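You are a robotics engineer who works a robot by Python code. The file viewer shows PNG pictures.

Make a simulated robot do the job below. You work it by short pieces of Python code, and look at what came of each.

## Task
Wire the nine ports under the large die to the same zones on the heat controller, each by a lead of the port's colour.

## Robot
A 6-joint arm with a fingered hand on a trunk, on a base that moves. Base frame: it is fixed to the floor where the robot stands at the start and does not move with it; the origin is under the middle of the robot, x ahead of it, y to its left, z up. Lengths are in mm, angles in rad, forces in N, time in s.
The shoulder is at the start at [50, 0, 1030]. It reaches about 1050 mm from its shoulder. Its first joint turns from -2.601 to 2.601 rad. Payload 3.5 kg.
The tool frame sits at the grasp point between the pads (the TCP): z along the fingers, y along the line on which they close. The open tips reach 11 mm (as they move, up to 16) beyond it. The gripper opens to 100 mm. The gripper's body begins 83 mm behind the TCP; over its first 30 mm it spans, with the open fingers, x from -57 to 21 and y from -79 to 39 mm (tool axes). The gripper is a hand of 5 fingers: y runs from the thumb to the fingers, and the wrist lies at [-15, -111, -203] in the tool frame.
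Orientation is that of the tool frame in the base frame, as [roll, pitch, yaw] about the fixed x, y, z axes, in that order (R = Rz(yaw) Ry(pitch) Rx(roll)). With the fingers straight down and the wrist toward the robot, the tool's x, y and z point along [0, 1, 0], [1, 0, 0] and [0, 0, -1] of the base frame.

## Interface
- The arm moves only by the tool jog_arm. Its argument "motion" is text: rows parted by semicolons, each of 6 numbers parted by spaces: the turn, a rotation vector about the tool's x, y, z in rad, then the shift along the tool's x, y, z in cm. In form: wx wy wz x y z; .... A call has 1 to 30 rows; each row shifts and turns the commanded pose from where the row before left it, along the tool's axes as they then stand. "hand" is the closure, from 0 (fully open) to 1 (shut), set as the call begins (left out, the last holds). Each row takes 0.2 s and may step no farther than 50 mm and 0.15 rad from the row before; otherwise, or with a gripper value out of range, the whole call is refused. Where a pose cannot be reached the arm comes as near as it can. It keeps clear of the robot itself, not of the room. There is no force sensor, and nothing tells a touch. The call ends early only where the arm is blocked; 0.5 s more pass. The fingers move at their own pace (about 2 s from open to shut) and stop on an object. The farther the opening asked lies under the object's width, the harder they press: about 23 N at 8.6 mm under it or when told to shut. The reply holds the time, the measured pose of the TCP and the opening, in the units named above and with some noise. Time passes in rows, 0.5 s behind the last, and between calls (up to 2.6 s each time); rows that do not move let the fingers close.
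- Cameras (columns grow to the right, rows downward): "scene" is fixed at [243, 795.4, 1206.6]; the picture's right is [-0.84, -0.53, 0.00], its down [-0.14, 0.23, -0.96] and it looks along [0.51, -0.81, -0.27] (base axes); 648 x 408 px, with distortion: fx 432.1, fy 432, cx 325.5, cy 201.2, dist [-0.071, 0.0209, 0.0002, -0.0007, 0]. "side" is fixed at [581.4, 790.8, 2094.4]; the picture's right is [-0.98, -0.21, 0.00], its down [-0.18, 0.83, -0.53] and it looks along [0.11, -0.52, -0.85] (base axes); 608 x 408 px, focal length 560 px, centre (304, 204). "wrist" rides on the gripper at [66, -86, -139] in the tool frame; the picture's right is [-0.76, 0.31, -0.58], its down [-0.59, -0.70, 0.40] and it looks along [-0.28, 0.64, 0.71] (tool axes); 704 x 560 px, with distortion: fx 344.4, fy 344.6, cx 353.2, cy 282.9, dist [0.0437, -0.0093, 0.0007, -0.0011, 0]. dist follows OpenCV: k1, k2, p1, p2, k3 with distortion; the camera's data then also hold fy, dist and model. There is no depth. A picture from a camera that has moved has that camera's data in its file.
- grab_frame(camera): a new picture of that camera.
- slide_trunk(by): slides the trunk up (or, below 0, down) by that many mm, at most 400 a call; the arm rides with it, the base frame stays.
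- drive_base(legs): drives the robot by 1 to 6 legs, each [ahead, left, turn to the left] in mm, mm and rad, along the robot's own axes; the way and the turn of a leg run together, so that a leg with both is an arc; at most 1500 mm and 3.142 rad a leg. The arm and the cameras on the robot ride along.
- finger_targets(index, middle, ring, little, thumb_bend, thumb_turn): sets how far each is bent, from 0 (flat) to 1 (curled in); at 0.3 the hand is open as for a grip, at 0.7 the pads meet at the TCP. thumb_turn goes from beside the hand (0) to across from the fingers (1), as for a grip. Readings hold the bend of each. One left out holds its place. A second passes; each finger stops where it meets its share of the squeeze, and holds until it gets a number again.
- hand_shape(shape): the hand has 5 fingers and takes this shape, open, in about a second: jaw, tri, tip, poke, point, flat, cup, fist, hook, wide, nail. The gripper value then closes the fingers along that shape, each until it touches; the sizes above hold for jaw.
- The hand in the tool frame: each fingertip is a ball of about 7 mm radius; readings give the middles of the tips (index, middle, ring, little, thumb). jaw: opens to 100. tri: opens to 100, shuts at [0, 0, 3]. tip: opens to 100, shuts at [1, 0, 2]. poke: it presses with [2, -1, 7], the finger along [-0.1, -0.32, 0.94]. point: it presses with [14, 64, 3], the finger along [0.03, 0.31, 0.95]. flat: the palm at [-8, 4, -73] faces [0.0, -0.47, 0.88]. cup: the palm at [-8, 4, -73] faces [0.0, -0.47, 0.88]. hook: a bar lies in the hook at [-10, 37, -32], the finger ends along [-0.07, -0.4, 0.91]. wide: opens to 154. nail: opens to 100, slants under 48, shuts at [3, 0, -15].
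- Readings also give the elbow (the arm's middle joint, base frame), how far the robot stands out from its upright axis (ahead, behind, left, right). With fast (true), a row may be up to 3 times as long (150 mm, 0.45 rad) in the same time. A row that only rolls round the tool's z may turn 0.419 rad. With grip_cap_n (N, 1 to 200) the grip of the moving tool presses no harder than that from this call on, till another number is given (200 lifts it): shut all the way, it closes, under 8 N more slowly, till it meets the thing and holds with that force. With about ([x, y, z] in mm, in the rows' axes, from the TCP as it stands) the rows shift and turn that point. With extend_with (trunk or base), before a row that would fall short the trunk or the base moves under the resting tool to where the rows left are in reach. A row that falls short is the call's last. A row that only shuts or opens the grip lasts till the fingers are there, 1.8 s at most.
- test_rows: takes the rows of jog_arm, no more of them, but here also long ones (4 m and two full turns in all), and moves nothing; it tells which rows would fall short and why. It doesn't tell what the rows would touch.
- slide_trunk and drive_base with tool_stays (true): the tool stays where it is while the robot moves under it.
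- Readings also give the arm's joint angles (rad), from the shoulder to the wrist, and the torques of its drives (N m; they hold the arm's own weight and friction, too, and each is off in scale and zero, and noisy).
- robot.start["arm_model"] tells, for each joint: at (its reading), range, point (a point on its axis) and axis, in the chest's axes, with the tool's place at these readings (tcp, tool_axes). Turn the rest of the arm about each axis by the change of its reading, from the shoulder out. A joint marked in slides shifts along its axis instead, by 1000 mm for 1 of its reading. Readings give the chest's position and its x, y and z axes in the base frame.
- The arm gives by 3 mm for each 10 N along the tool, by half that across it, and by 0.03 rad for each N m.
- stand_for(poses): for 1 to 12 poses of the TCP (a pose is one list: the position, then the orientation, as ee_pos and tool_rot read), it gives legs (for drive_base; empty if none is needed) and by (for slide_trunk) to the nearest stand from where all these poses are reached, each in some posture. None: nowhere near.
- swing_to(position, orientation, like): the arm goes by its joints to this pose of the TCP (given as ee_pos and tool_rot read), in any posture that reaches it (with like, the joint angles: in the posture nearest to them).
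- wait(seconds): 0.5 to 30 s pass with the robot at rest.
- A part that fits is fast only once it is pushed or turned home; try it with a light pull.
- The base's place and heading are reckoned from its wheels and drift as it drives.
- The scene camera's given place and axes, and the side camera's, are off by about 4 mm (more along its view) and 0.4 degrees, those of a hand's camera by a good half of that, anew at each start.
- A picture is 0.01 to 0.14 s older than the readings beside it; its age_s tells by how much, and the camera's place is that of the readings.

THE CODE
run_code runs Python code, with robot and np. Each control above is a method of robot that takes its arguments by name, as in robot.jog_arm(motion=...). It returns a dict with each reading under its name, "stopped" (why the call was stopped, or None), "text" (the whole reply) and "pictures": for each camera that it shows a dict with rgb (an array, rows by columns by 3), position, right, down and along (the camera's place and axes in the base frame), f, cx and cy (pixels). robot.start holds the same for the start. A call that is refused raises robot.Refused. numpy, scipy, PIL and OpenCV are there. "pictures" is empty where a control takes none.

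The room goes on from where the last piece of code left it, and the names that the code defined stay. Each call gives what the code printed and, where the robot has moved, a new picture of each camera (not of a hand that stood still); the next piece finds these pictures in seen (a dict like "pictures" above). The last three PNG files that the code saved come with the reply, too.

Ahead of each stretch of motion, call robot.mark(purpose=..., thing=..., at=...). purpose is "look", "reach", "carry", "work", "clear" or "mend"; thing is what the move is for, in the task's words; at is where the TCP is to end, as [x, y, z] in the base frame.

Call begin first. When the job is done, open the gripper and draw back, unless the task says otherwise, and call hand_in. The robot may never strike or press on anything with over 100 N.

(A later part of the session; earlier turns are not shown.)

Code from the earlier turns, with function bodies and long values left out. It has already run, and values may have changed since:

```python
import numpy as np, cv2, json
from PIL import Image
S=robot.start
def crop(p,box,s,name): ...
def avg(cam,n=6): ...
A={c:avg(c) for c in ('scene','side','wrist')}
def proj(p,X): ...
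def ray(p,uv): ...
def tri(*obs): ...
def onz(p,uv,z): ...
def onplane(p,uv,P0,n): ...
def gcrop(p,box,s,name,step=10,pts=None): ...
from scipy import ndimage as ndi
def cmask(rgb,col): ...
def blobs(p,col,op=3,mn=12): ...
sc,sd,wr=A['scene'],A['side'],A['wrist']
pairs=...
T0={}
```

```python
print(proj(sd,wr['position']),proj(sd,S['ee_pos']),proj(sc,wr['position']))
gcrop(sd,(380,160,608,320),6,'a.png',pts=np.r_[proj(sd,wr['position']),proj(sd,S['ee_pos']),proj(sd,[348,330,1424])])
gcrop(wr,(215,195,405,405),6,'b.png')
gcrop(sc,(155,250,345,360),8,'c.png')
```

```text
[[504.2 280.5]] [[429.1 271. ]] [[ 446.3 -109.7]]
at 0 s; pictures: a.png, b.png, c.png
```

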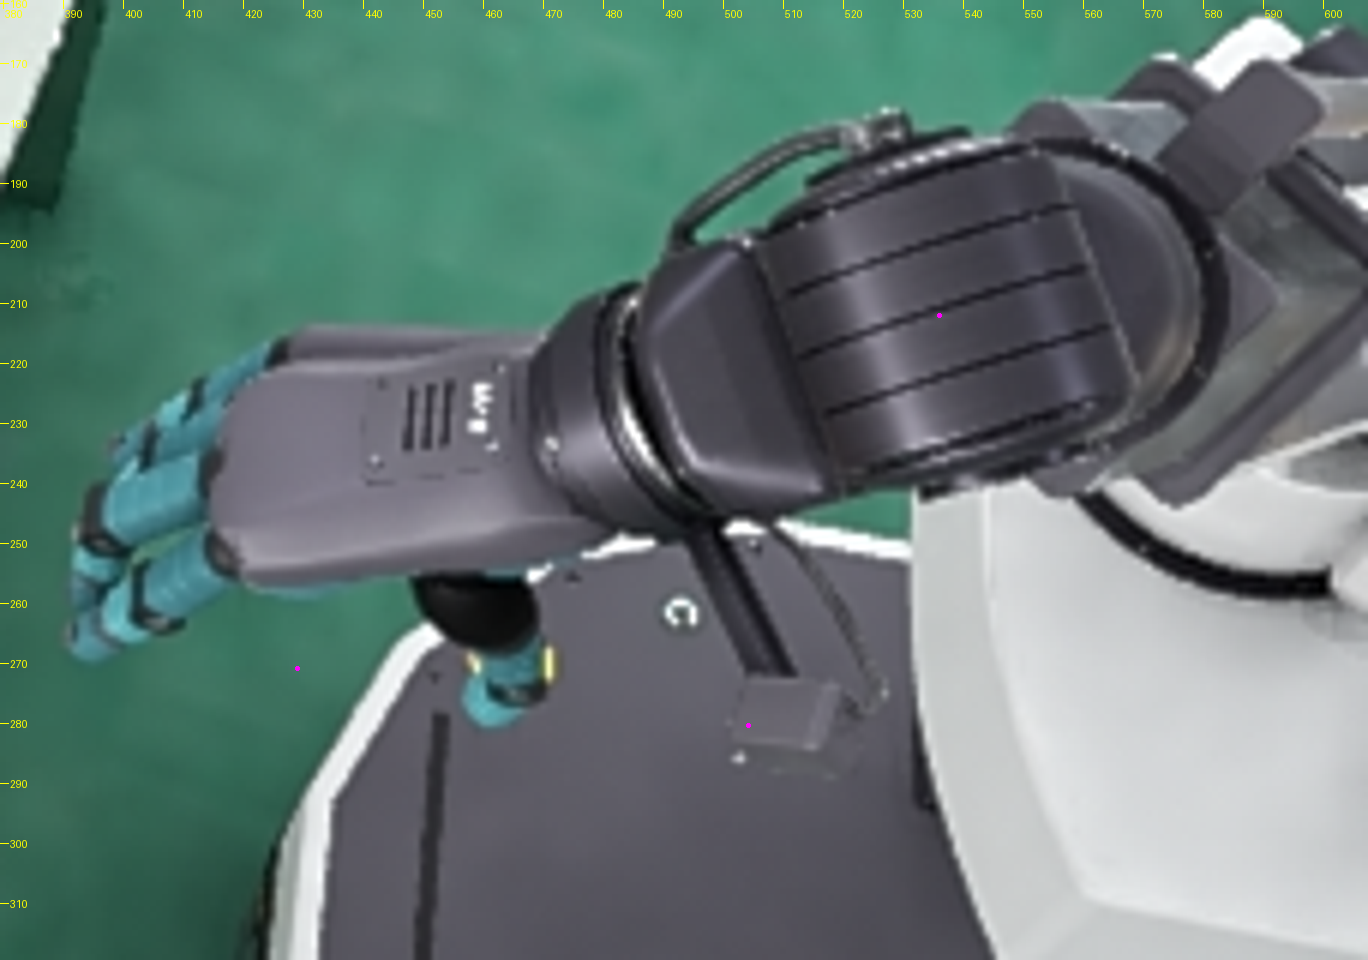

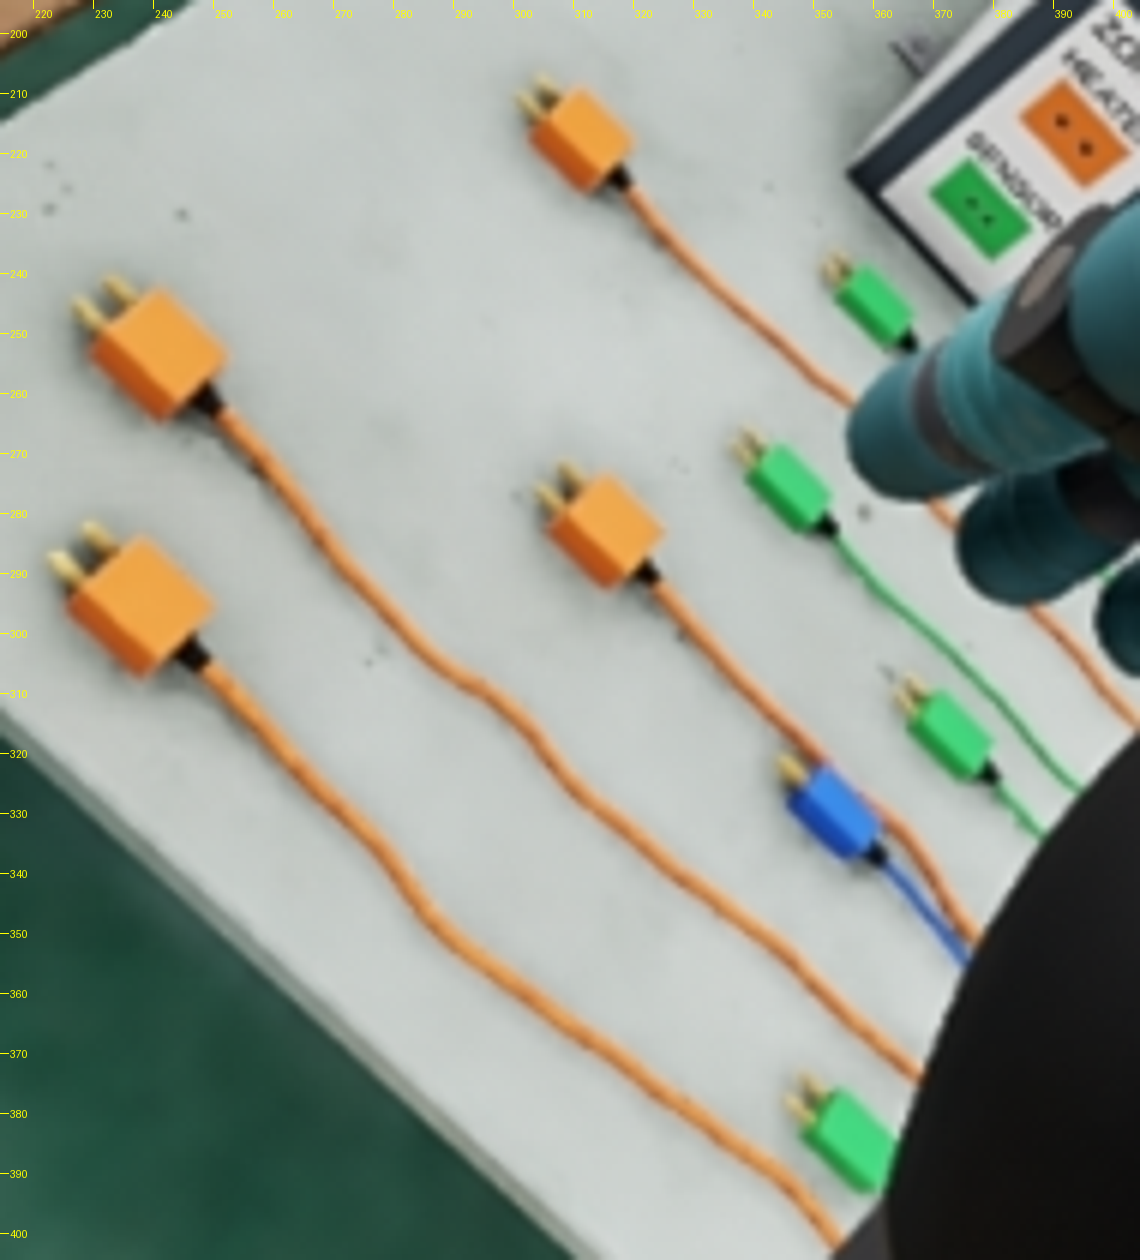

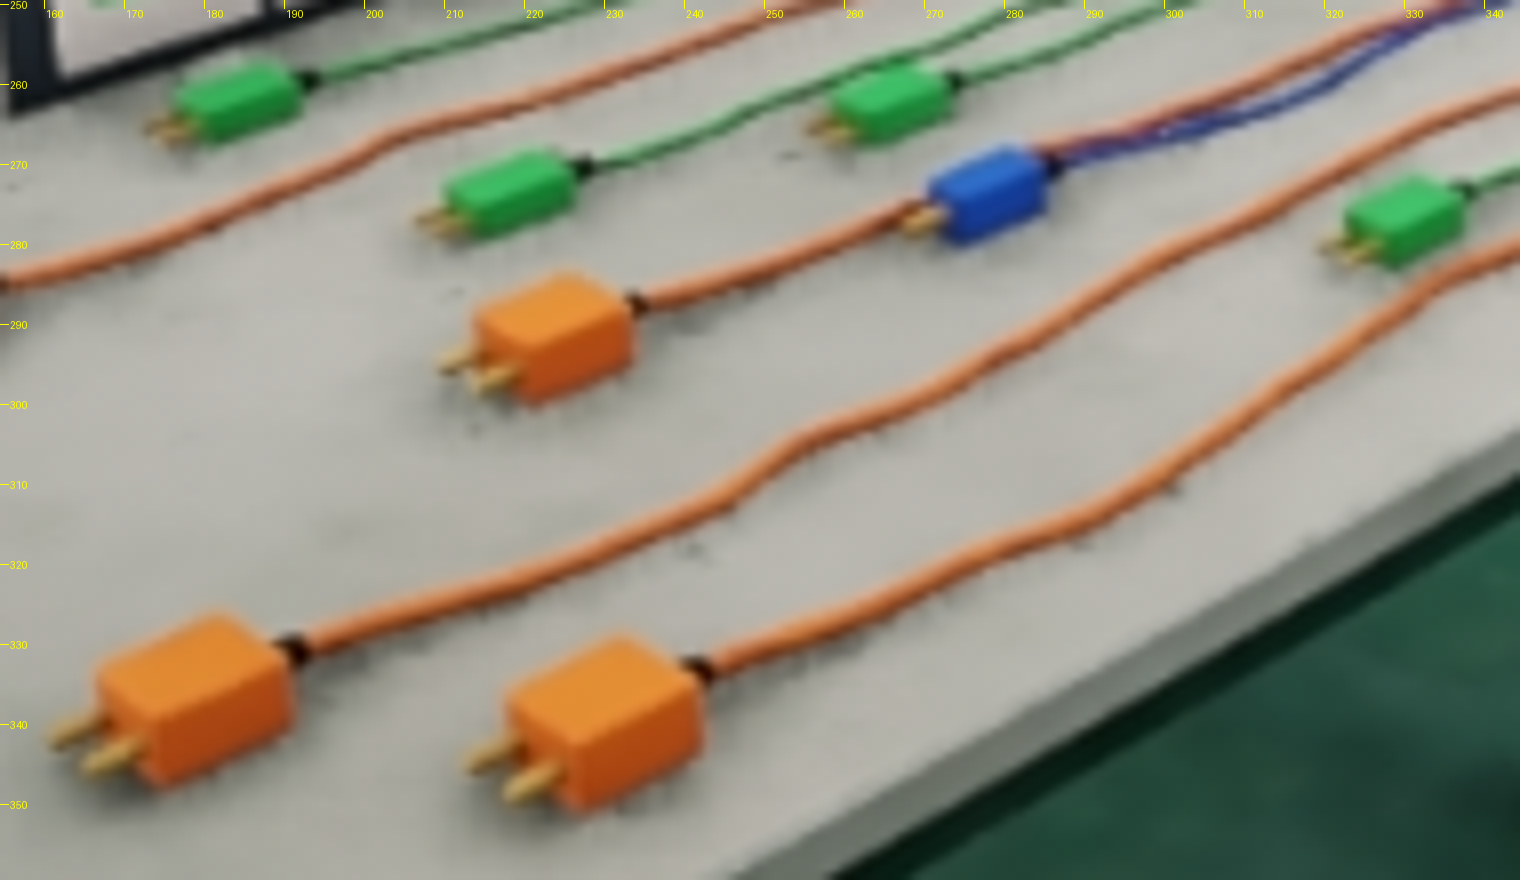

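```python
def z2p(pt,box,s): return (pt[0]/s-.5+box[0],pt[1]/s-.5+box[1])
def dims(p,box,s,top,bot,ztab=807):
    B=onz(p,z2p(bot,box,s),ztab)
    hs=np.arange(5,30,.1);e=[np.linalg.norm(proj(p,B+[0,0,h])[0]-z2p(top[3],box,s)) for h in hs];h=hs[np.argmin(e)]
    Q=[onz(p,z2p(t,box,s),ztab+h) for t in top]
    print('h',round(h,1),[round(np.linalg.norm(Q[i]-Q[(i+1)%4]),1) for i in range(4)])
bx=(155,250)
dims(sc,bx,8,[(507,700),(620,635),(695,678),(578,742)],(582,812))
dims(sc,bx,8,[(97,675),(220,613),(287,650),(158,715)],(165,790))
dims(sc,bx,8,[(1347,210),(1418,175),(1465,200),(1393,232)],(1393,270))
dims(sc,bx,8,[(443,187),(530,150),(572,170),(483,207)],(485,240))
dims(sc,bx,8,[(928,178),(1008,145),(1043,165),(962,198)],(963,248))
from scipy.spatial.transform import Rotation as Rot
from scipy.optimize import least_squares
AM=S['arm_model']
def fk(q,full=False):
    # chest frame
    R=np.eye(3);t=np.zeros(3);pts=[]
    for i in range(7):
        a=np.array(AM['axis'][i],float);p0=np.array(AM['point'][i],float);dq=q[i]-AM['at'][i]
        pts.append(R@p0+t)
        if np.linalg.norm(a)<.5: continue
        a/=np.linalg.norm(a)
        if AM['slides'][i]: t=t+R@(a*1000*dq)
        else:
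            Ri=Rot.from_rotvec(a*dq).as_matrix(); t=t+R@(p0-Ri@p0); R=R@Ri
    Rt=Rot.from_matrix(np.array(AM['tool_axes']).T).as_matrix()
    out=(R@np.array(AM['tcp'])+t,R@Rt)
    return out+(pts,) if full else out
RG=np.array(AM['range'])
def ik(p,R,q0,chest,Rc=np.eye(3)):
    pc=Rc.T@(np.array(p)-chest);Rl=Rc.T@R;idx=[0,1,3,4,5,6]
    def f(x):
        q=np.zeros(7);q[idx]=x;a,b=fk(q)
        return np.r_[a-pc,200*Rot.from_matrix(b@Rl.T).as_rotvec()]
    r=least_squares(f,np.array(q0)[idx]);q=np.zeros(7);q[idx]=r.x
    ok=all(RG[i,0]<=q[i]<=RG[i,1] for i in idx) and r.cost<1
    return q,ok
# panel frame
Pp=np.array([T0[k] for k in T0 if k[0] in 'CD' and k not in('CH1','CS1')])
c=np.polyfit(Pp[:,1],Pp[:,0],1);U=np.array([c[0],1,0]);U/=np.linalg.norm(U);N=np.array([U[1],-U[0],0]);Z=np.array([0,0,1.])
print(U.round(4).tolist(),np.degrees(np.arctan2(N[1],N[0])))
for k,v in T0.items(): print(k,round(v@N,1),round(v@U,1),round(v[2],1))
```

```text
h 15.7 [np.float64(29.1), np.float64(23.5), np.float64(28.7), np.float64(21.9)]
h 16.9 [np.float64(28.7), np.float64(22.1), np.float64(29.5), np.float64(21.4)]
h 10.8 [np.float64(28.2), np.float64(19.4), np.float64(26.6), np.float64(17.5)]
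h 9.5 [np.float64(29.4), np.float64(19.0), np.float64(29.3), np.float64(18.1)]
h 14.3 [np.float64(28.0), np.float64(16.4), np.float64(27.8), np.float64(15.8)]
[0.1774, 0.9841, 0.0] -10.221118606251716
CH1 978.4 381.6 903.3
CH2 977.8 313.2 908.5
CH3 977.7 243.9 908.9
CH4 977.9 173.5 909.5
CS1 977.8 381.6 845.8
CS2 977.3 314.0 851.1
CS3 977.6 243.6 851.3
CS4 977.8 174.8 851.7
CM 977.7 105.0 880.0
DH1 978.5 -123.9 910.9
DH2 978.4 -193.4 910.9
DH3 977.1 -259.9 911.9
DH4 976.7 -328.7 913.0
DS1 976.1 -121.2 854.2
DS2 978.0 -192.0 853.5
DS3 978.7 -263.4 854.0
DS4 977.9 -332.0 855.0
DM 977.8 -53.2 881.1
g1L 929.6 384.0 811.9
o1L 869.6 511.0 813.5
g2L 822.6 365.5 812.5
g3L 792.8 260.1 813.8
o2L 743.2 407.9 814.4
bL 726.9 282.0 814.2
o3L 668.2 545.8 814.4
g4L 638.0 217.8 814.2
o4L 601.6 494.5 815.0
g1R 943.1 -320.4 820.1
o1R 893.9 -313.9 821.5
g2R 822.9 -342.2 814.3
g3R 793.4 -448.9 813.7
o2R 741.6 -417.3 816.4
bR 724.8 -266.1 815.6
o3R 671.4 -279.8 815.9
g4R 641.1 -489.4 818.6
o4R 607.7 -328.9 820.1
at 0 s; pictures: none, as the robot has not moved
```

```python
robot.mark(purpose='reach',thing='plug of the first green lead',at=[456.6,348.0,1220.2])
r=robot.hand_shape(shape='tip');print(r['text'])
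w=robot.grab_frame(camera='wrist')['pictures']['wrist'];s=avg('side',3)
gcrop(s,(380,200,500,300),10,'a.png')
```

```text
time_s: 0.9
ee_pos: [456.4, 347.5, 1220.1]
tool_rot: [3.139, 0.003, 1.571]
width: 99.9
shape: tip
bend: [0.3, 0.89, 0.9, 0.91, 0.29, 0.98]
fingertips: [[1.1, 55.7, -0.3], [-8.8, -10.4, -29.4], [-23.7, -15.1, -34.8], [-35.0, -13.5, -41.7], [0.5, -57.1, 2.6]]
joint angles: [-0.838, 2.295, 0.0, 0.113, -0.478, -1.801, 0.609]
joint torques: [0.18, 19.19, -1.33, 21.74, -0.54, 0.19, -0.19]
elbow: [294.1, 276.2, 1360.0]
trunk travel left (down, up): [-525.0, 185.0]
robot x, y, heading: [-1.3, 1.4, 0.0]
stands out: [521.0, 310.0, 432.0, 310.0]
chest position: [-1.0, 1.6, 1030.1]
chest axes: [[1.0, 0.0, 0.0012], [0.0, 1.0, -0.0014], [-0.0012, 0.0014, 1.0]]
at 1 s; pictures: scene, wrist, side, a.png
```

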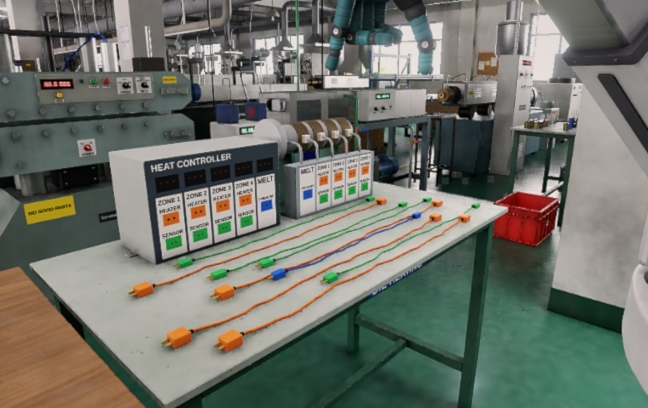

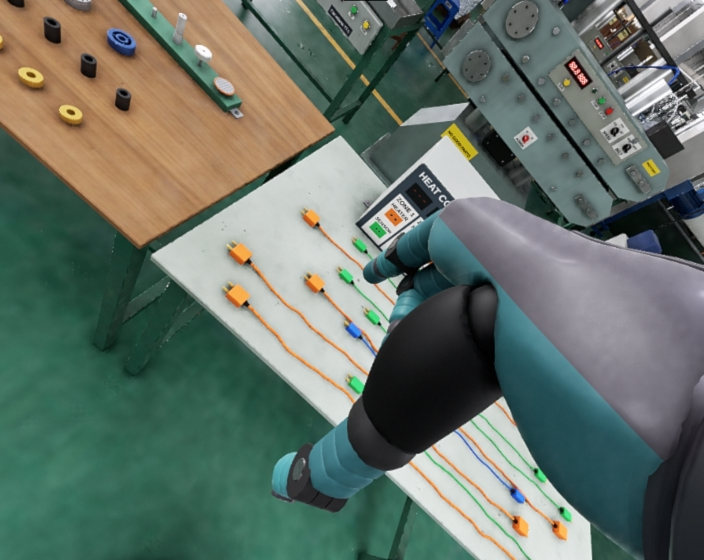

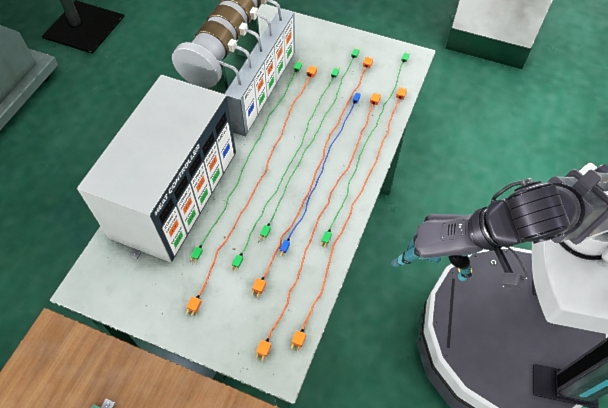

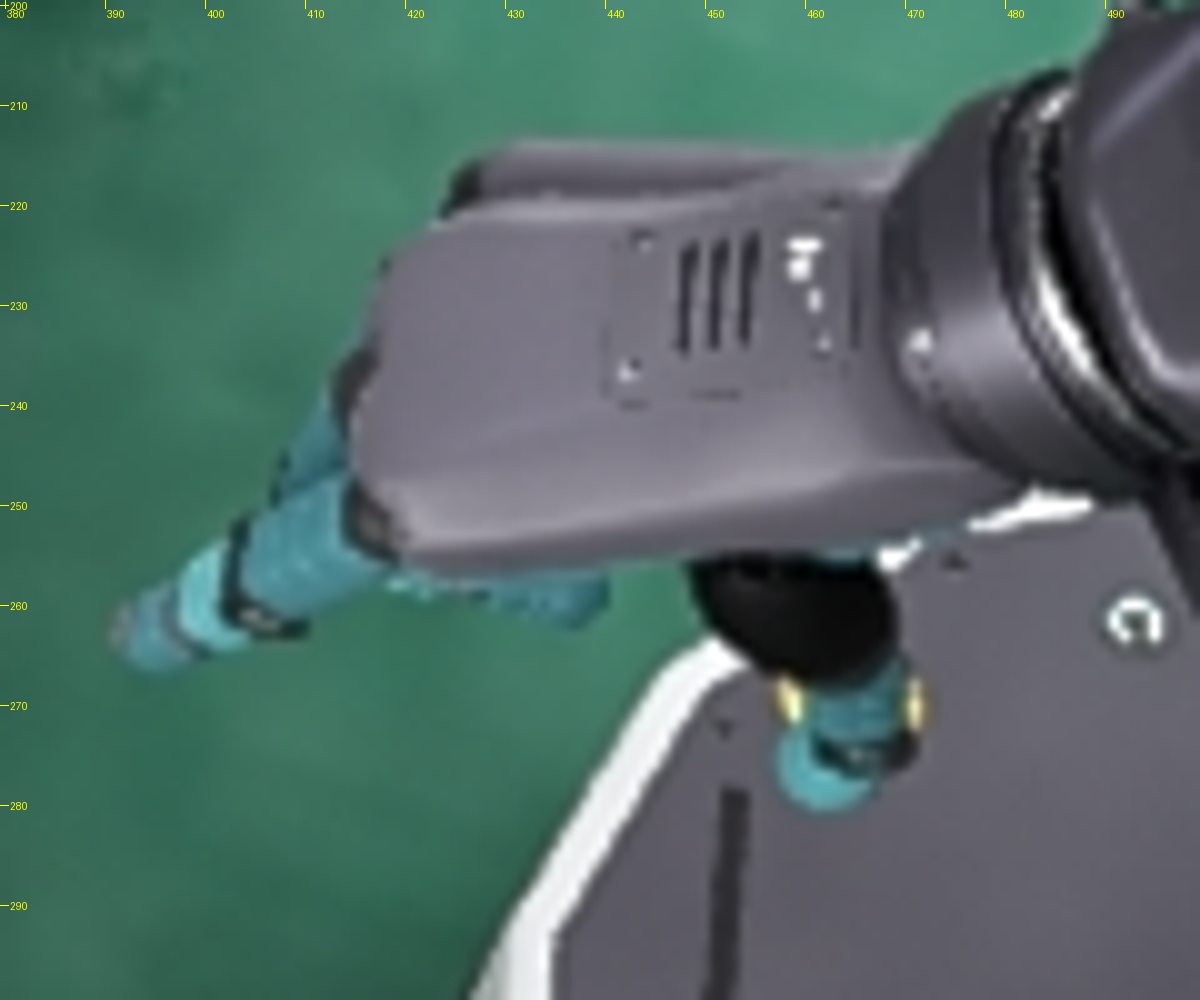

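```python
def Rof(r): return Rot.from_euler('xyz',r['tool_rot']).as_matrix()
s=avg('scene',3)
Rn=Rof(r);pn=np.array(r['ee_pos'])
pts=[pn+Rn@np.array(t) for t in r['fingertips']]+[pn]+[pn+Rn@np.array([-10,y,z]) for y in (0,20,40) for z in (-20,-40,-60)]
gcrop(s,(315,0,445,90),10,'a.png',pts=proj(s,pts))
def Rhand(yaw,th,roll=0):
    # yaw: plug direction, degrees from the panel's inward normal N (+ = to the left); th: tilt of fingers toward it
    d=np.cos(np.radians(yaw))*N+np.sin(np.radians(yaw))*U;t=np.radians(th)
    x=np.cos(t)*d+np.sin(t)*Z;z=np.sin(t)*d-np.cos(t)*Z
    return Rot.from_rotvec(d*np.radians(roll)).as_matrix()@np.stack([x,np.cross(z,x),z],1)
def W(n,u,z): return n*N+u*U+z*Z
def L(p): p=np.array(p);return np.array([p@N,p@U,p[2]])
np.set_printoptions(precision=2)
tests={'g1L':(W(930,384,815),Rhand(80,35)),'CS1':(W(962,383,850),Rhand(0,35)),'CH1':(W(962,383,908),Rhand(0,35)),'CS4':(W(962,174,850),Rhand(0,35)),'DS1':(W(962,-122,850),Rhand(0,35)),'DS4':(W(962,-330,850),Rhand(0,35)),
'g2R':(W(823,-342,815),Rhand(-80,35)),'g3R':(W(793,-449,815),Rhand(-90,35)),'bR':(W(725,-266,815),Rhand(-90,35)),'o3R':(W(671,-280,815),Rhand(-90,35)),'g4R':(W(641,-489,815),Rhand(-90,35)),'o4R':(W(608,-329,815),Rhand(-90,35)),
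'g4L':(W(638,218,815),Rhand(90,35)),'bL':(W(727,282,815),Rhand(90,35)),'o4L':(W(602,495,815),Rhand(90,35)),'o1L':(W(870,511,815),Rhand(90,35)),'g1R_B':(W(943,-320,815),Rhand(100,-35))}
q0=np.array(r['joint angles'])
for ch in [W(90,140,1100),W(130,140,1100),W(130,140,1200)]:
    print(ch)
    for k,(p,R) in tests.items():
        q,ok=ik(p,R,[-0.2,1.4,0,.2,-1.0 if '_B' not in k else 0,-1.2,1.5],ch);print('  ',k,q,ok)
```

```text
[ 113.41  121.81 1100.  ]
   g1L [-0.01  1.38  0.    0.2   0.39 -0.58  0.34] True
   CS1 [-0.29  1.45  0.    0.3  -0.87 -1.35  2.4 ] True
   CH1 [-0.29  1.53  0.    0.3  -0.86 -1.4   2.34] True
   CS4 [-0.02  1.44  0.    0.23 -0.84 -1.14  2.23] True
   DS1 [ 0.4   1.44  0.    0.24 -0.7  -0.85  1.87] True
   DS4 [ 0.66  1.45  0.    0.31 -0.51 -0.71  1.56] True
   g2R [ 0.6   1.42  0.    0.37 -0.81 -1.71  2.76] False
   g3R [ 0.73  1.43  0.    0.42 -0.8  -1.75  2.79] False
   bR [ 0.57  1.4   0.    0.28 -0.74 -1.84  2.92] True
   o3R [ 0.61  1.39  0.    0.24 -0.76 -1.8   2.89] True
   g4R [ 0.87  1.41  0.    0.33 -0.83 -1.64  2.7 ] True
   o4R [ 0.72  1.39  0.    0.21 -0.79 -1.72  2.82] True
   g4L [ 0.33  1.26  0.   -0.07  0.87 -0.79 -0.43] False
   bL [ 0.17  1.31  0.    0.01  0.76 -0.71 -0.21] True
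   o4L [-0.38  1.27  0.   -0.05  0.17 -0.42  0.64] False
   o1L [-0.18  1.38  0.    0.19  0.4  -0.58  0.33] True
   g1R_B [ 0.7   1.43  0.    0.3   0.06 -0.57 -0.94] True
[ 152.78  114.71 1100.  ]
   g1L [-0.03  1.37  0.    0.16  0.38 -0.57  0.35] True
   CS1 [-0.31  1.45  0.    0.26 -0.87 -1.37  2.42] True
   CH1 [-0.31  1.52  0.    0.26 -0.86 -1.42  2.36] True
   CS4 [-0.03  1.43  0.    0.19 -0.85 -1.15  2.24] True
   DS1 [ 0.42  1.44  0.    0.2  -0.7  -0.84  1.86] True
   DS4 [ 0.69  1.45  0.    0.27 -0.49 -0.69  1.53] True
   g2R [ 0.62  1.42  0.    0.34 -0.81 -1.69  2.75] False
   g3R [ 0.75  1.43  0.    0.39 -0.8  -1.73  2.77] False
   bR [ 0.59  1.4   0.    0.25 -0.75 -1.82  2.91] True
   o3R [ 0.64  1.38  0.    0.2  -0.77 -1.78  2.88] True
   g4R [ 0.9   1.41  0.    0.3  -0.84 -1.61  2.68] True
   o4R [ 0.75  1.38  0.    0.17 -0.8  -1.7   2.81] True
   g4L [ 0.35  1.22  0.   -0.11  0.9  -0.78 -0.48] False
   bL [ 0.17  1.29  0.   -0.03  0.78 -0.7  -0.24] False
   o4L [-0.43  1.25  0.   -0.08  0.07 -0.39  0.77] False
   o1L [-0.21  1.37  0.    0.16  0.38 -0.56  0.36] True
   g1R_B [ 0.72  1.42  0.    0.27  0.1  -0.57 -0.99] True
[ 152.78  114.71 1200.  ]
   g1L [-0.03  1.23  0.    0.19  0.5  -0.43  0.22] True
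   CS1 [-0.31  1.32  0.    0.28 -0.89 -1.28  2.52] True
   CH1 [-0.31  1.39  0.    0.27 -0.88 -1.33  2.46] True
   CS4 [-0.03  1.29  0.    0.21 -0.9  -1.06  2.36] True
   DS1 [ 0.42  1.29  0.    0.22 -0.8  -0.73  2.  ] True
   DS4 [ 0.69  1.32  0.    0.29 -0.58 -0.58  1.64] True
   g2R [ 0.62  1.3   0.    0.36 -0.81 -1.61  2.84] False
   g3R [ 0.75  1.31  0.    0.41 -0.8  -1.65  2.85] False
   bR [ 0.59  1.26  0.    0.27 -0.73 -1.72  3.  ] False
   o3R [ 0.64  1.25  0.    0.23 -0.75 -1.68  2.98] True
   g4R [ 0.9   1.28  0.    0.32 -0.84 -1.52  2.78] True
   o4R [ 0.75  1.23  0.    0.2  -0.79 -1.59  2.91] True
   g4L [ 0.35  1.    0.   -0.06 -2.02  0.66  2.37] False
   bL [ 0.17  1.09  0.    0.01  0.98 -0.57 -0.5 ] True
   o4L [-0.43  1.03  0.   -0.04  0.16 -0.18  0.68] False
   o1L [-0.21  1.22  0.    0.18  0.5  -0.43  0.23] True
   g1R_B [ 0.72  1.3   0.    0.29  0.12 -0.44 -1.02] True
at 1 s; pictures: a.png
```

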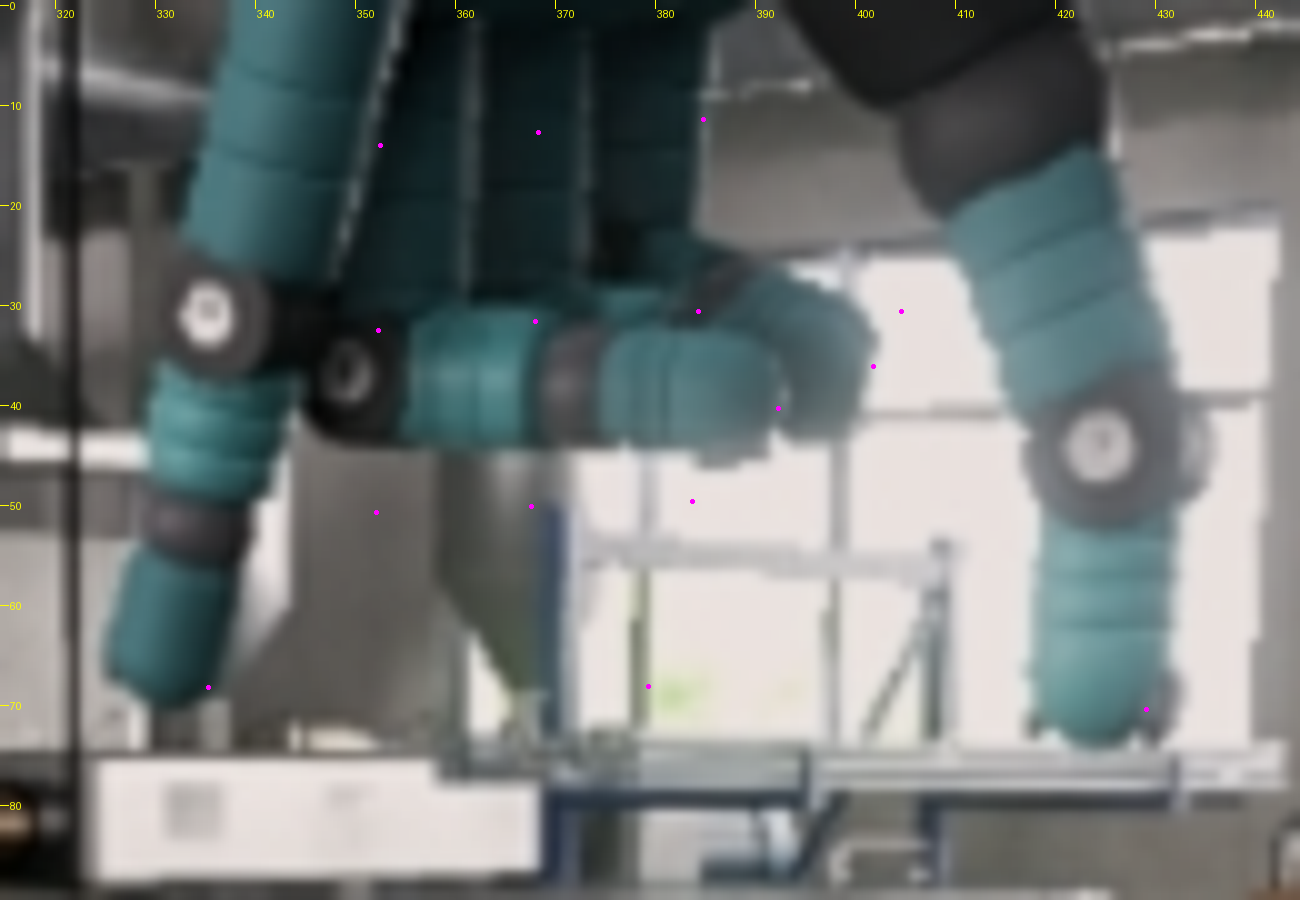

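```python
g=robot.grab_frame(camera='wrist');print([k for k in g]); print(g['text'])
for n,uv in {'wood':(45,310),'wood2':(262,405)}.items(): print(n,onz(sd,uv,800))
robot.mark(purpose='reach',thing='plug of the first green lead',at=[525,606,1290])
r=robot.drive_base(legs=[[70,258,0]]);print(r['text'])
r=robot.slide_trunk(by=60);print(r['text'])
```

```text
['stopped', 'text', 'taken', 'pictures']
taken
wood [1301.03  432.54  800.  ]
wood2 [730.02 539.19 800.  ]
time_s: 3.1
ee_pos: [528.9, 607.8, 1219.6]
tool_rot: [3.14, 0.003, 1.567]
width: 99.9
shape: tip
bend: [0.3, 0.91, 0.94, 0.95, 0.29, 0.98]
fingertips: [[1.1, 55.7, -0.3], [-8.9, -12.5, -33.0], [-24.0, -16.7, -40.1], [-32.8, -16.4, -47.6], [0.5, -57.1, 2.6]]
joint angles: [-0.84, 2.295, 0.0, 0.113, -0.478, -1.801, 0.609]
joint torques: [-0.03, 19.56, -2.04, 20.75, -0.58, 0.17, -0.16]
elbow: [365.2, 534.1, 1359.0]
trunk travel left (down, up): [-525.0, 185.0]
robot x, y, heading: [72.1, 257.4, -0.004]
stands out: [522.0, 338.0, 433.0, 314.0]
chest position: [70.0, 261.8, 1029.6]
chest axes: [[1.0, -0.003, 0.0011], [0.003, 1.0, -0.0016], [-0.0011, 0.0016, 1.0]]
time_s: 4.4
ee_pos: [528.1, 606.5, 1279.3]
tool_rot: [3.14, 0.003, 1.567]
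width: 99.9
shape: tip
bend: [0.3, 0.91, 0.94, 0.95, 0.29, 0.98]
fingertips: [[1.1, 55.7, -0.3], [-8.9, -12.5, -33.0], [-24.0, -16.7, -40.1], [-32.8, -16.4, -47.6], [0.5, -57.1, 2.6]]
joint angles: [-0.84, 2.293, 0.0, 0.112, -0.48, -1.799, 0.609]
joint torques: [-0.18, 20.23, -1.28, 21.39, -0.57, 0.09, -0.15]
elbow: [367.4, 532.5, 1417.4]
trunk travel left (down, up): [-585.0, 125.0]
robot x, y, heading: [72.1, 256.9, -0.004]
stands out: [521.0, 338.0, 432.0, 315.0]
chest position: [71.1, 260.6, 1090.2]
chest axes: [[1.0, -0.0029, 0.0011], [0.0029, 1.0, -0.0014], [-0.0011, 0.0014, 1.0]]
at 4 s; pictures: scene, wrist, side
```

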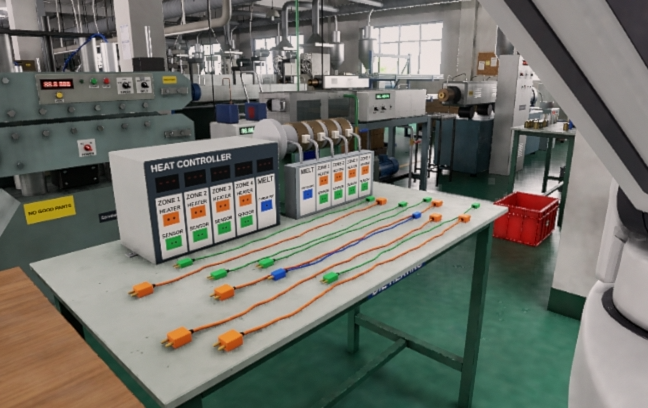

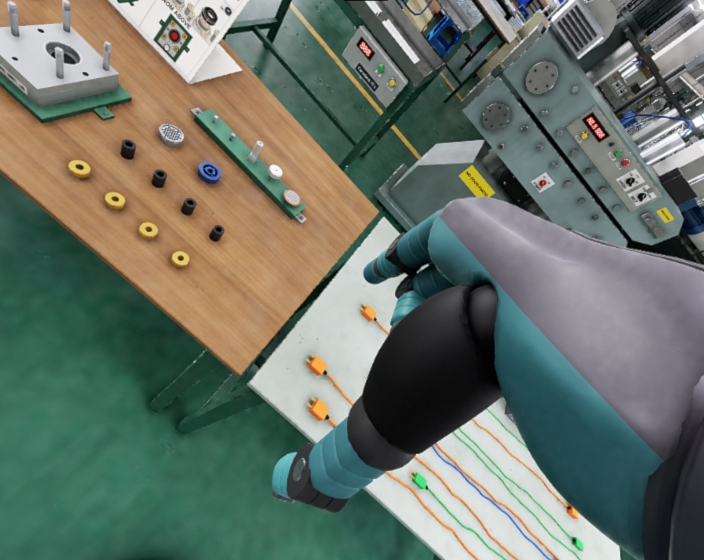

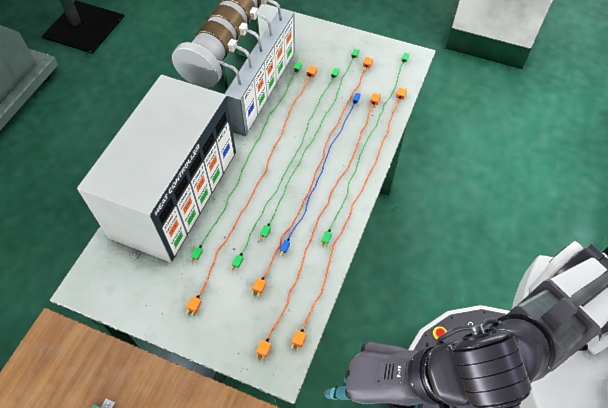

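```python
from scipy.spatial.transform import Slerp
np.set_printoptions(precision=2,suppress=True,linewidth=170)
def camR(p): return np.stack([p['right'],p['down'],p['along']],1).astype(float)
def orth(M): return Rot.from_matrix(M).as_matrix()
fs=[robot.grab_frame(camera='wrist')['pictures']['wrist'] for i in range(4)]
for f in fs: print(f['position'],f['right'].tolist(),f['along'].tolist())
print(seen['wrist']['position'],seen['wrist']['right'].tolist())
R0=Rof(S);print(R0.T@(S['pictures']['wrist']['position']-np.array(S['ee_pos'])));print((R0.T@camR(S['pictures']['wrist'])).round(4).tolist())
R1=Rof(r);print(R1.T@(fs[0]['position']-np.array(r['ee_pos'])));print((R1.T@camR(fs[0])).round(4).tolist())
def plan(p0,R0,wps,v=40,w=0.12,blend=40,nmin=1):
    # wps: list of (p,R); rounded corners, eased ends; returns list of poses
    Ps=[np.array(p0,float)]+[np.array(a,float) for a,b in wps];Rs=Rot.from_matrix([R0]+[b for a,b in wps])
    seg=[max(np.linalg.norm(Ps[i+1]-Ps[i])/v,(Rs[i].inv()*Rs[i+1]).magnitude()/w,1e-3) for i in range(len(Ps)-1)]
    t=np.r_[0,np.cumsum(seg)];Tt=t[-1]
    sl=Slerp(t,Rs)
    def pos(s):
        p=np.array([np.interp(s,t,[P[k] for P in Ps]) for k in range(3)])
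        for i in range(1,len(Ps)-1):
            la,lb=np.linalg.norm(Ps[i]-Ps[i-1]),np.linalg.norm(Ps[i+1]-Ps[i])
            if min(la,lb)<1e-6: continue
            a=min(.5,blend/la)*seg[i-1];b=min(.5,blend/lb)*seg[i]
            if t[i]-a<s<t[i]+b:
                A_=Ps[i]+(Ps[i-1]-Ps[i])*a/seg[i-1];B_=Ps[i]+(Ps[i+1]-Ps[i])*b/seg[i];k=(s-t[i]+a)/(a+b)
                p=(1-k)**2*A_+2*k*(1-k)*Ps[i]+k*k*B_
        return p
    n=max(nmin,int(np.ceil(Tt)))
    if n>=3: n+=2 if n>4 else 1
    ww=np.array([min(1,(i+1)/2.6,(n-i)/2.6) for i in range(n)]) if n>=3 else np.ones(n)
    ss=np.minimum(np.cumsum(ww)/ww.sum()*Tt,Tt)
    return [(pos(s),sl(s).as_matrix()) for s in ss]
def rows(p0,R0,poses):
    out=[];p,R=np.array(p0,float),R0
    for a,b in poses:
        out.append(' '.join('%.5f'%x for x in np.r_[Rot.from_matrix(R.T@b).as_rotvec(),R.T@(a-p)/10]));p,R=a,b
    return out
TH=40
p0,R0=np.array(r['ee_pos']),Rof(r)
ps=plan(p0,R0,[(W(800,230,1020),Rhand(70,TH))])
print(len(ps));print(robot.test_rows(motion=';'.join(rows(p0,R0,ps)))['text'])
ch=np.array(r['chest position']);q=np.array(r['joint angles'])
for a,b in ps:
    q,ok=ik(a,b,q,ch);print(q,ok)
```

```text
[ 441.7  670.  1418.7] [0.3046, -0.7562, 0.5791] [0.6402, -0.2878, -0.7123]
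[ 441.7  670.  1418.7] [0.3046, -0.7562, 0.5791] [0.6402, -0.2878, -0.7123]
[ 441.7  670.  1418.7] [0.3046, -0.7562, 0.5791] [0.6402, -0.2878, -0.7123]
[ 441.7  670.  1418.7] [0.3046, -0.7562, 0.5791] [0.6402, -0.2878, -0.7123]
[ 441.7  670.  1418.7] [0.3046, -0.7562, 0.5791]
[  62.58  -86.03 -138.49]
[[-0.7575, -0.5889, -0.2821], [0.3084, -0.7035, 0.6403], [-0.5754, 0.398, 0.7144]]
[  62.75  -86.42 -139.73]
[[-0.7568, -0.5892, -0.2832], [0.3084, -0.7037, 0.6402], [-0.5763, 0.3971, 0.7142]]
19
every row is in reach
fingertips at the last pose, as now bent (base frame): [[879.0, 57.0, 1020.0], [806.0, 66.0, 1039.0], [793.0, 54.0, 1036.0], [789.0, 44.0, 1035.0], [782.0, 115.0, 1018.0]]
[-0.82  2.29  0.    0.1  -0.47 -1.79  0.61] True
[-0.76  2.29  0.    0.09 -0.43 -1.75  0.61] True
[-0.67  2.28  0.    0.07 -0.38 -1.7   0.6 ] True
[-0.58  2.26  0.    0.05 -0.32 -1.64  0.59] True
[-0.49  2.24  0.    0.03 -0.26 -1.59  0.58] True
[-0.4   2.22  0.    0.02 -0.2  -1.53  0.56] True
[-0.31  2.19  0.    0.01 -0.13 -1.47  0.54] True
[-0.22  2.15  0.    0.01 -0.07 -1.41  0.51] True
[-0.13  2.11  0.    0.   -0.   -1.35  0.48] True
[-0.05  2.07  0.    0.    0.07 -1.3   0.45] True
[ 0.03  2.02  0.    0.01  0.13 -1.24  0.42] True
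[ 0.1   1.97  0.    0.01  0.2  -1.19  0.39] True
[ 0.16  1.92  0.    0.02  0.26 -1.14  0.36] True
[ 0.22  1.88  0.    0.04  0.33 -1.1   0.32] True
[ 0.28  1.83  0.    0.05  0.39 -1.06  0.29] True
[ 0.33  1.79  0.    0.07  0.45 -1.02  0.26] True
[ 0.37  1.74  0.    0.09  0.51 -0.99  0.23] True
[ 0.41  1.71  0.    0.11  0.55 -0.97  0.21] True
[ 0.42  1.7   0.    0.11  0.57 -0.96  0.2 ] True
at 4 s; pictures: scene, wrist, side
```

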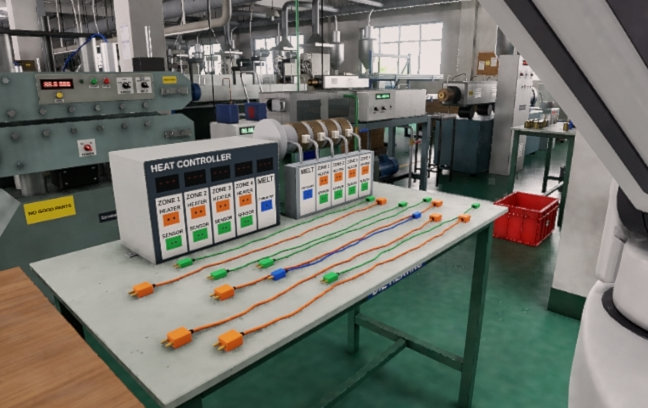

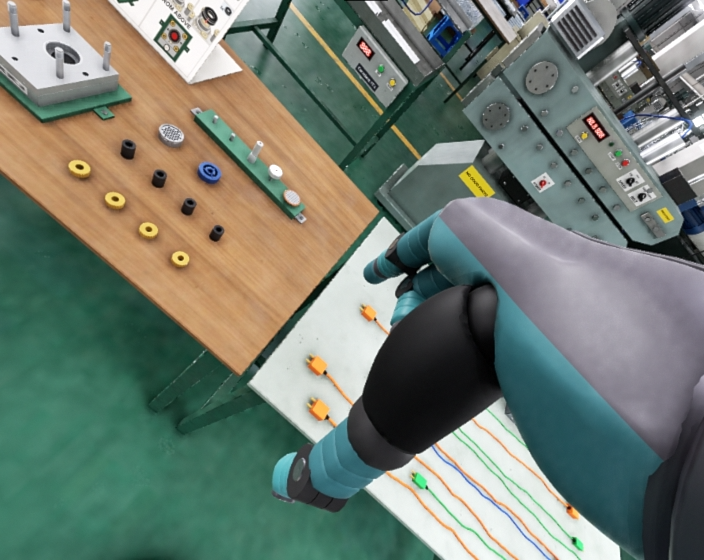

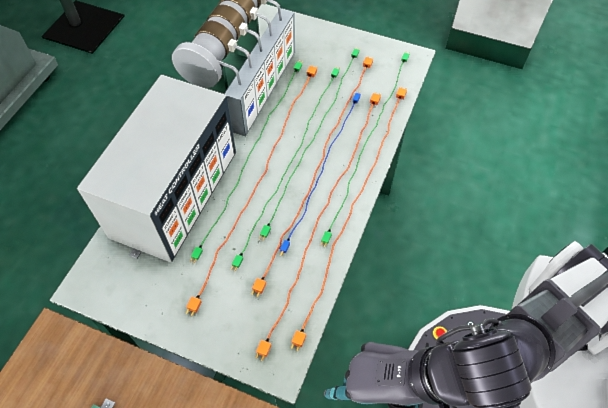

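```python
CT=np.array([62.67,-86.2,-139.1]);CR=orth((Rof(S).T@camR(S['pictures']['wrist'])+R1.T@camR(fs[0]))/2)
def toolpose(p):
    R=orth(camR(p))@CR.T;return np.array(p['position'])-R@CT,R
def camat(p,R):
    c=dict(wr);M=R@CR;c.update(position=p+R@CT,right=M[:,0],down=M[:,1],along=M[:,2]);return c
class St: pass
st=St();st.p,st.R=toolpose(fs[0]);st.r=r;LOG=[]
def shot(n=3,tag=''):
    p=avg('wrist',n);p['tag']=tag;p['tips']=np.array(st.r['fingertips']);LOG.append(p);return p
def report(r):
    st.r=r;pm,Rm=toolpose(robot.grab_frame(camera='wrist')['pictures']['wrist']);st.pm,st.Rm=pm,Rm
    print('t',r['time_s'],'stop',r['stopped'],'meas',L(pm),'meas-cmd',L(pm-st.p),'rot(deg)',np.degrees(L(Rot.from_matrix(Rm@st.R.T).as_rotvec())),'w',r['width'],'tips',r['fingertips'][0],r['fingertips'][4])
def run(poses,hand=None,**kw):
    rw=rows(st.p,st.R,poses)
    if hand is not None: kw['hand']=hand
    if len(rw)>1:
        t=robot.test_rows(motion=';'.join(rw[:30]))['text']
        if not t.startswith('every row'): print(t);raise RuntimeError('reach')
    for i in range(0,len(rw),30):
        r=robot.jog_arm(motion=';'.join(rw[i:i+30]),**kw)
        if r['stopped']: break
    st.p,st.R=poses[-1]
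    report(r)
    if r['stopped']: print(r['text']);st.p,st.R=st.pm,st.Rm
    return r
def go(wps,hand=None,v=40,w=.12,blend=40,nmin=1,**kw):
    return run(plan(st.p,st.R,wps,v,w,blend,nmin),hand,**kw)
def mark(pu,th,at): robot.mark(purpose=pu,thing=th,at=[round(float(x),1) for x in at])
tp=(W(835,300,965),Rhand(76,TH))
c=camat(*tp)
for k in ['CH1','CS1','CH2','CS2','CH3','CS3','g1L','g2L','o1L']: print(k,proj(c,T0[k]))
mark('reach','plug of the first green lead',tp[0])
go([tp],hand=0.66)
w1=shot(4,'app1');Image.fromarray(w1['rgb']).resize((1408,1120),Image.BICUBIC).save('a.png')
```

```text
CH1 [[272.86 247.89]]
CS1 [[284.6  289.73]]
CH2 [[345.67 244.91]]
CS2 [[348.31 287.99]]
CH3 [[423.42 245.37]]
CS3 [[417.88 289.06]]
g1L [[278.82 346.75]]
g2L [[271.66 461.89]]
o1L [[127.56 398.14]]
t 8.7 stop None meas [839.57 299.83 964.73] meas-cmd [ 4.57 -0.17 -0.27] rot(deg) [ 0.01  0.02 -0.08] w 29.6 tips [0.2, 24.4, 4.3] [0.6, -25.0, 3.2]
at 9 s; pictures: scene, wrist, side, a.png
```

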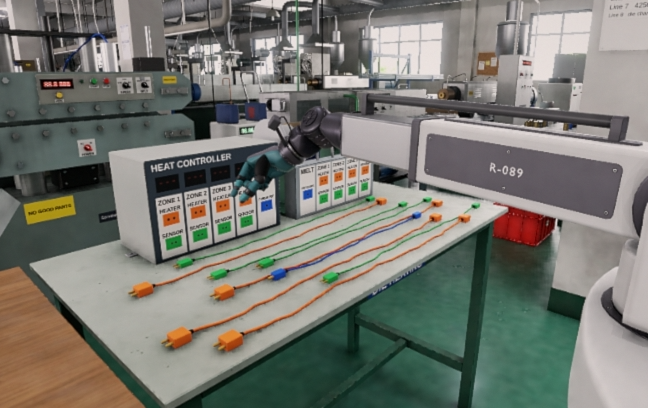

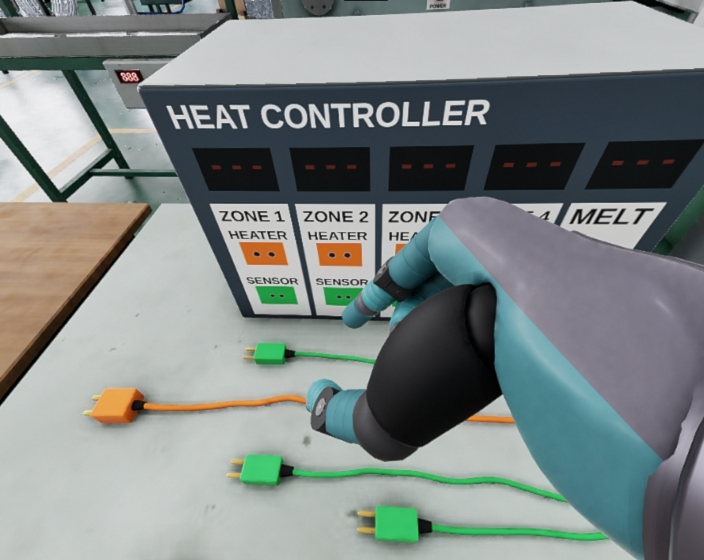

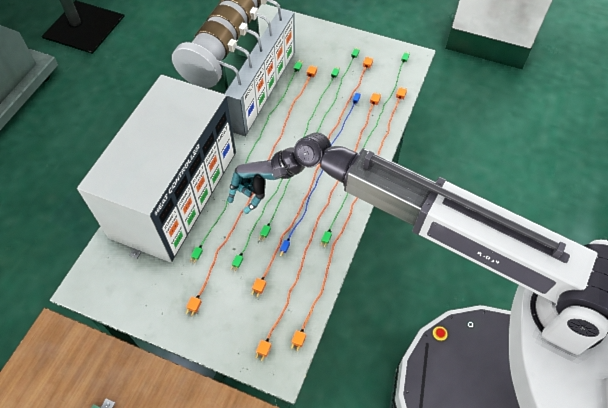

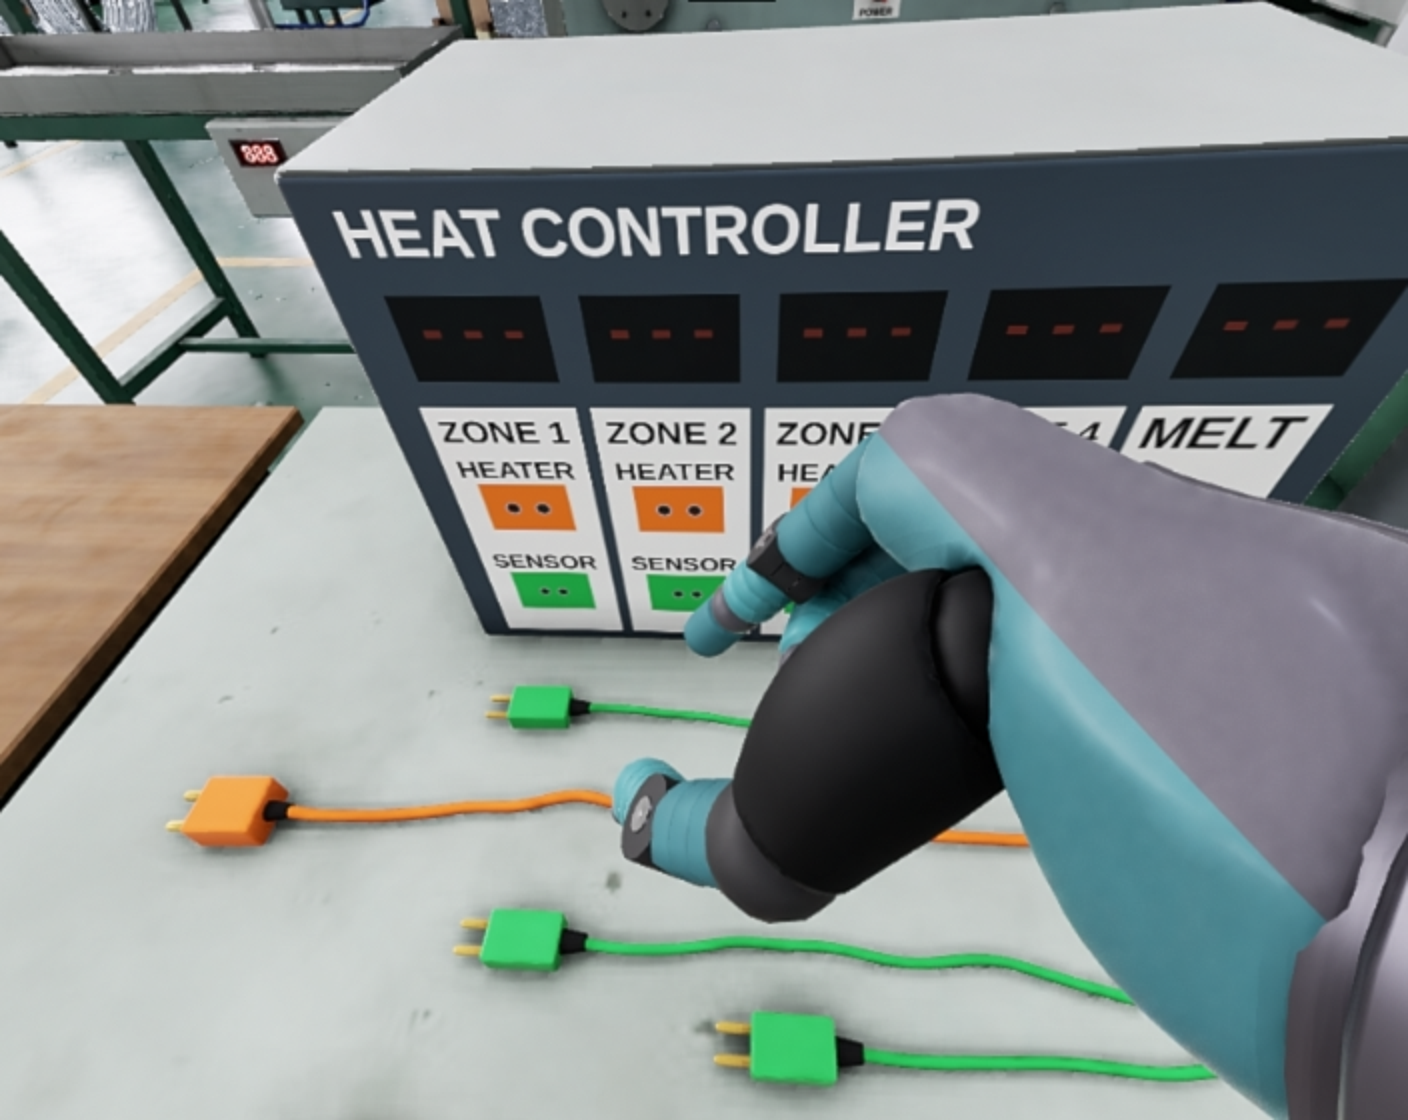

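```python
print(st.r['text']);print(st.pm,L(st.r['ee_pos']))
tips=[st.pm+st.Rm@np.array(t) for t in st.r['fingertips']]
gcrop(w1,(225,230,385,450),6,'a.png',pts=proj(w1,tips))
gcrop(w1,(215,440,450,555),6,'b.png')
gcrop(w1,(75,380,175,435),12,'c.png')
```

```text
time_s: 8.7
ee_pos: [877.7, 146.8, 963.3]
tool_rot: [-3.14, -0.698, 1.148]
width: 29.6
shape: tip
bend: [0.54, 0.91, 0.94, 0.96, 0.56, 1.0]
fingertips: [[0.2, 24.4, 4.3], [-9.0, -11.7, -32.2], [-24.0, -16.7, -40.1], [-32.8, -15.7, -48.2], [0.6, -25.0, 3.2]]
joint angles: [0.318, 1.599, 0.0, 0.15, 0.62, -0.887, 0.126]
joint torques: [-0.95, 27.86, -2.19, -1.32, 0.33, 0.19, -0.14]
elbow: [626.2, 93.7, 1106.3]
joints allow a turn about the tool's z of: [2.094, -2.094]
trunk travel left (down, up): [-585.0, 125.0]
robot x, y, heading: [72.1, 256.9, -0.004]
stands out: [840.0, 338.0, 313.0, 315.0]
chest position: [72.0, 259.2, 1092.1]
chest axes: [[1.0, -0.0029, 0.0005], [0.0029, 1.0, -0.0003], [-0.0005, 0.0003, 1.0]]
[879.45 146.09 964.73] [837.72 300.22 963.3 ]
at 9 s; pictures: a.png, b.png, c.png
```

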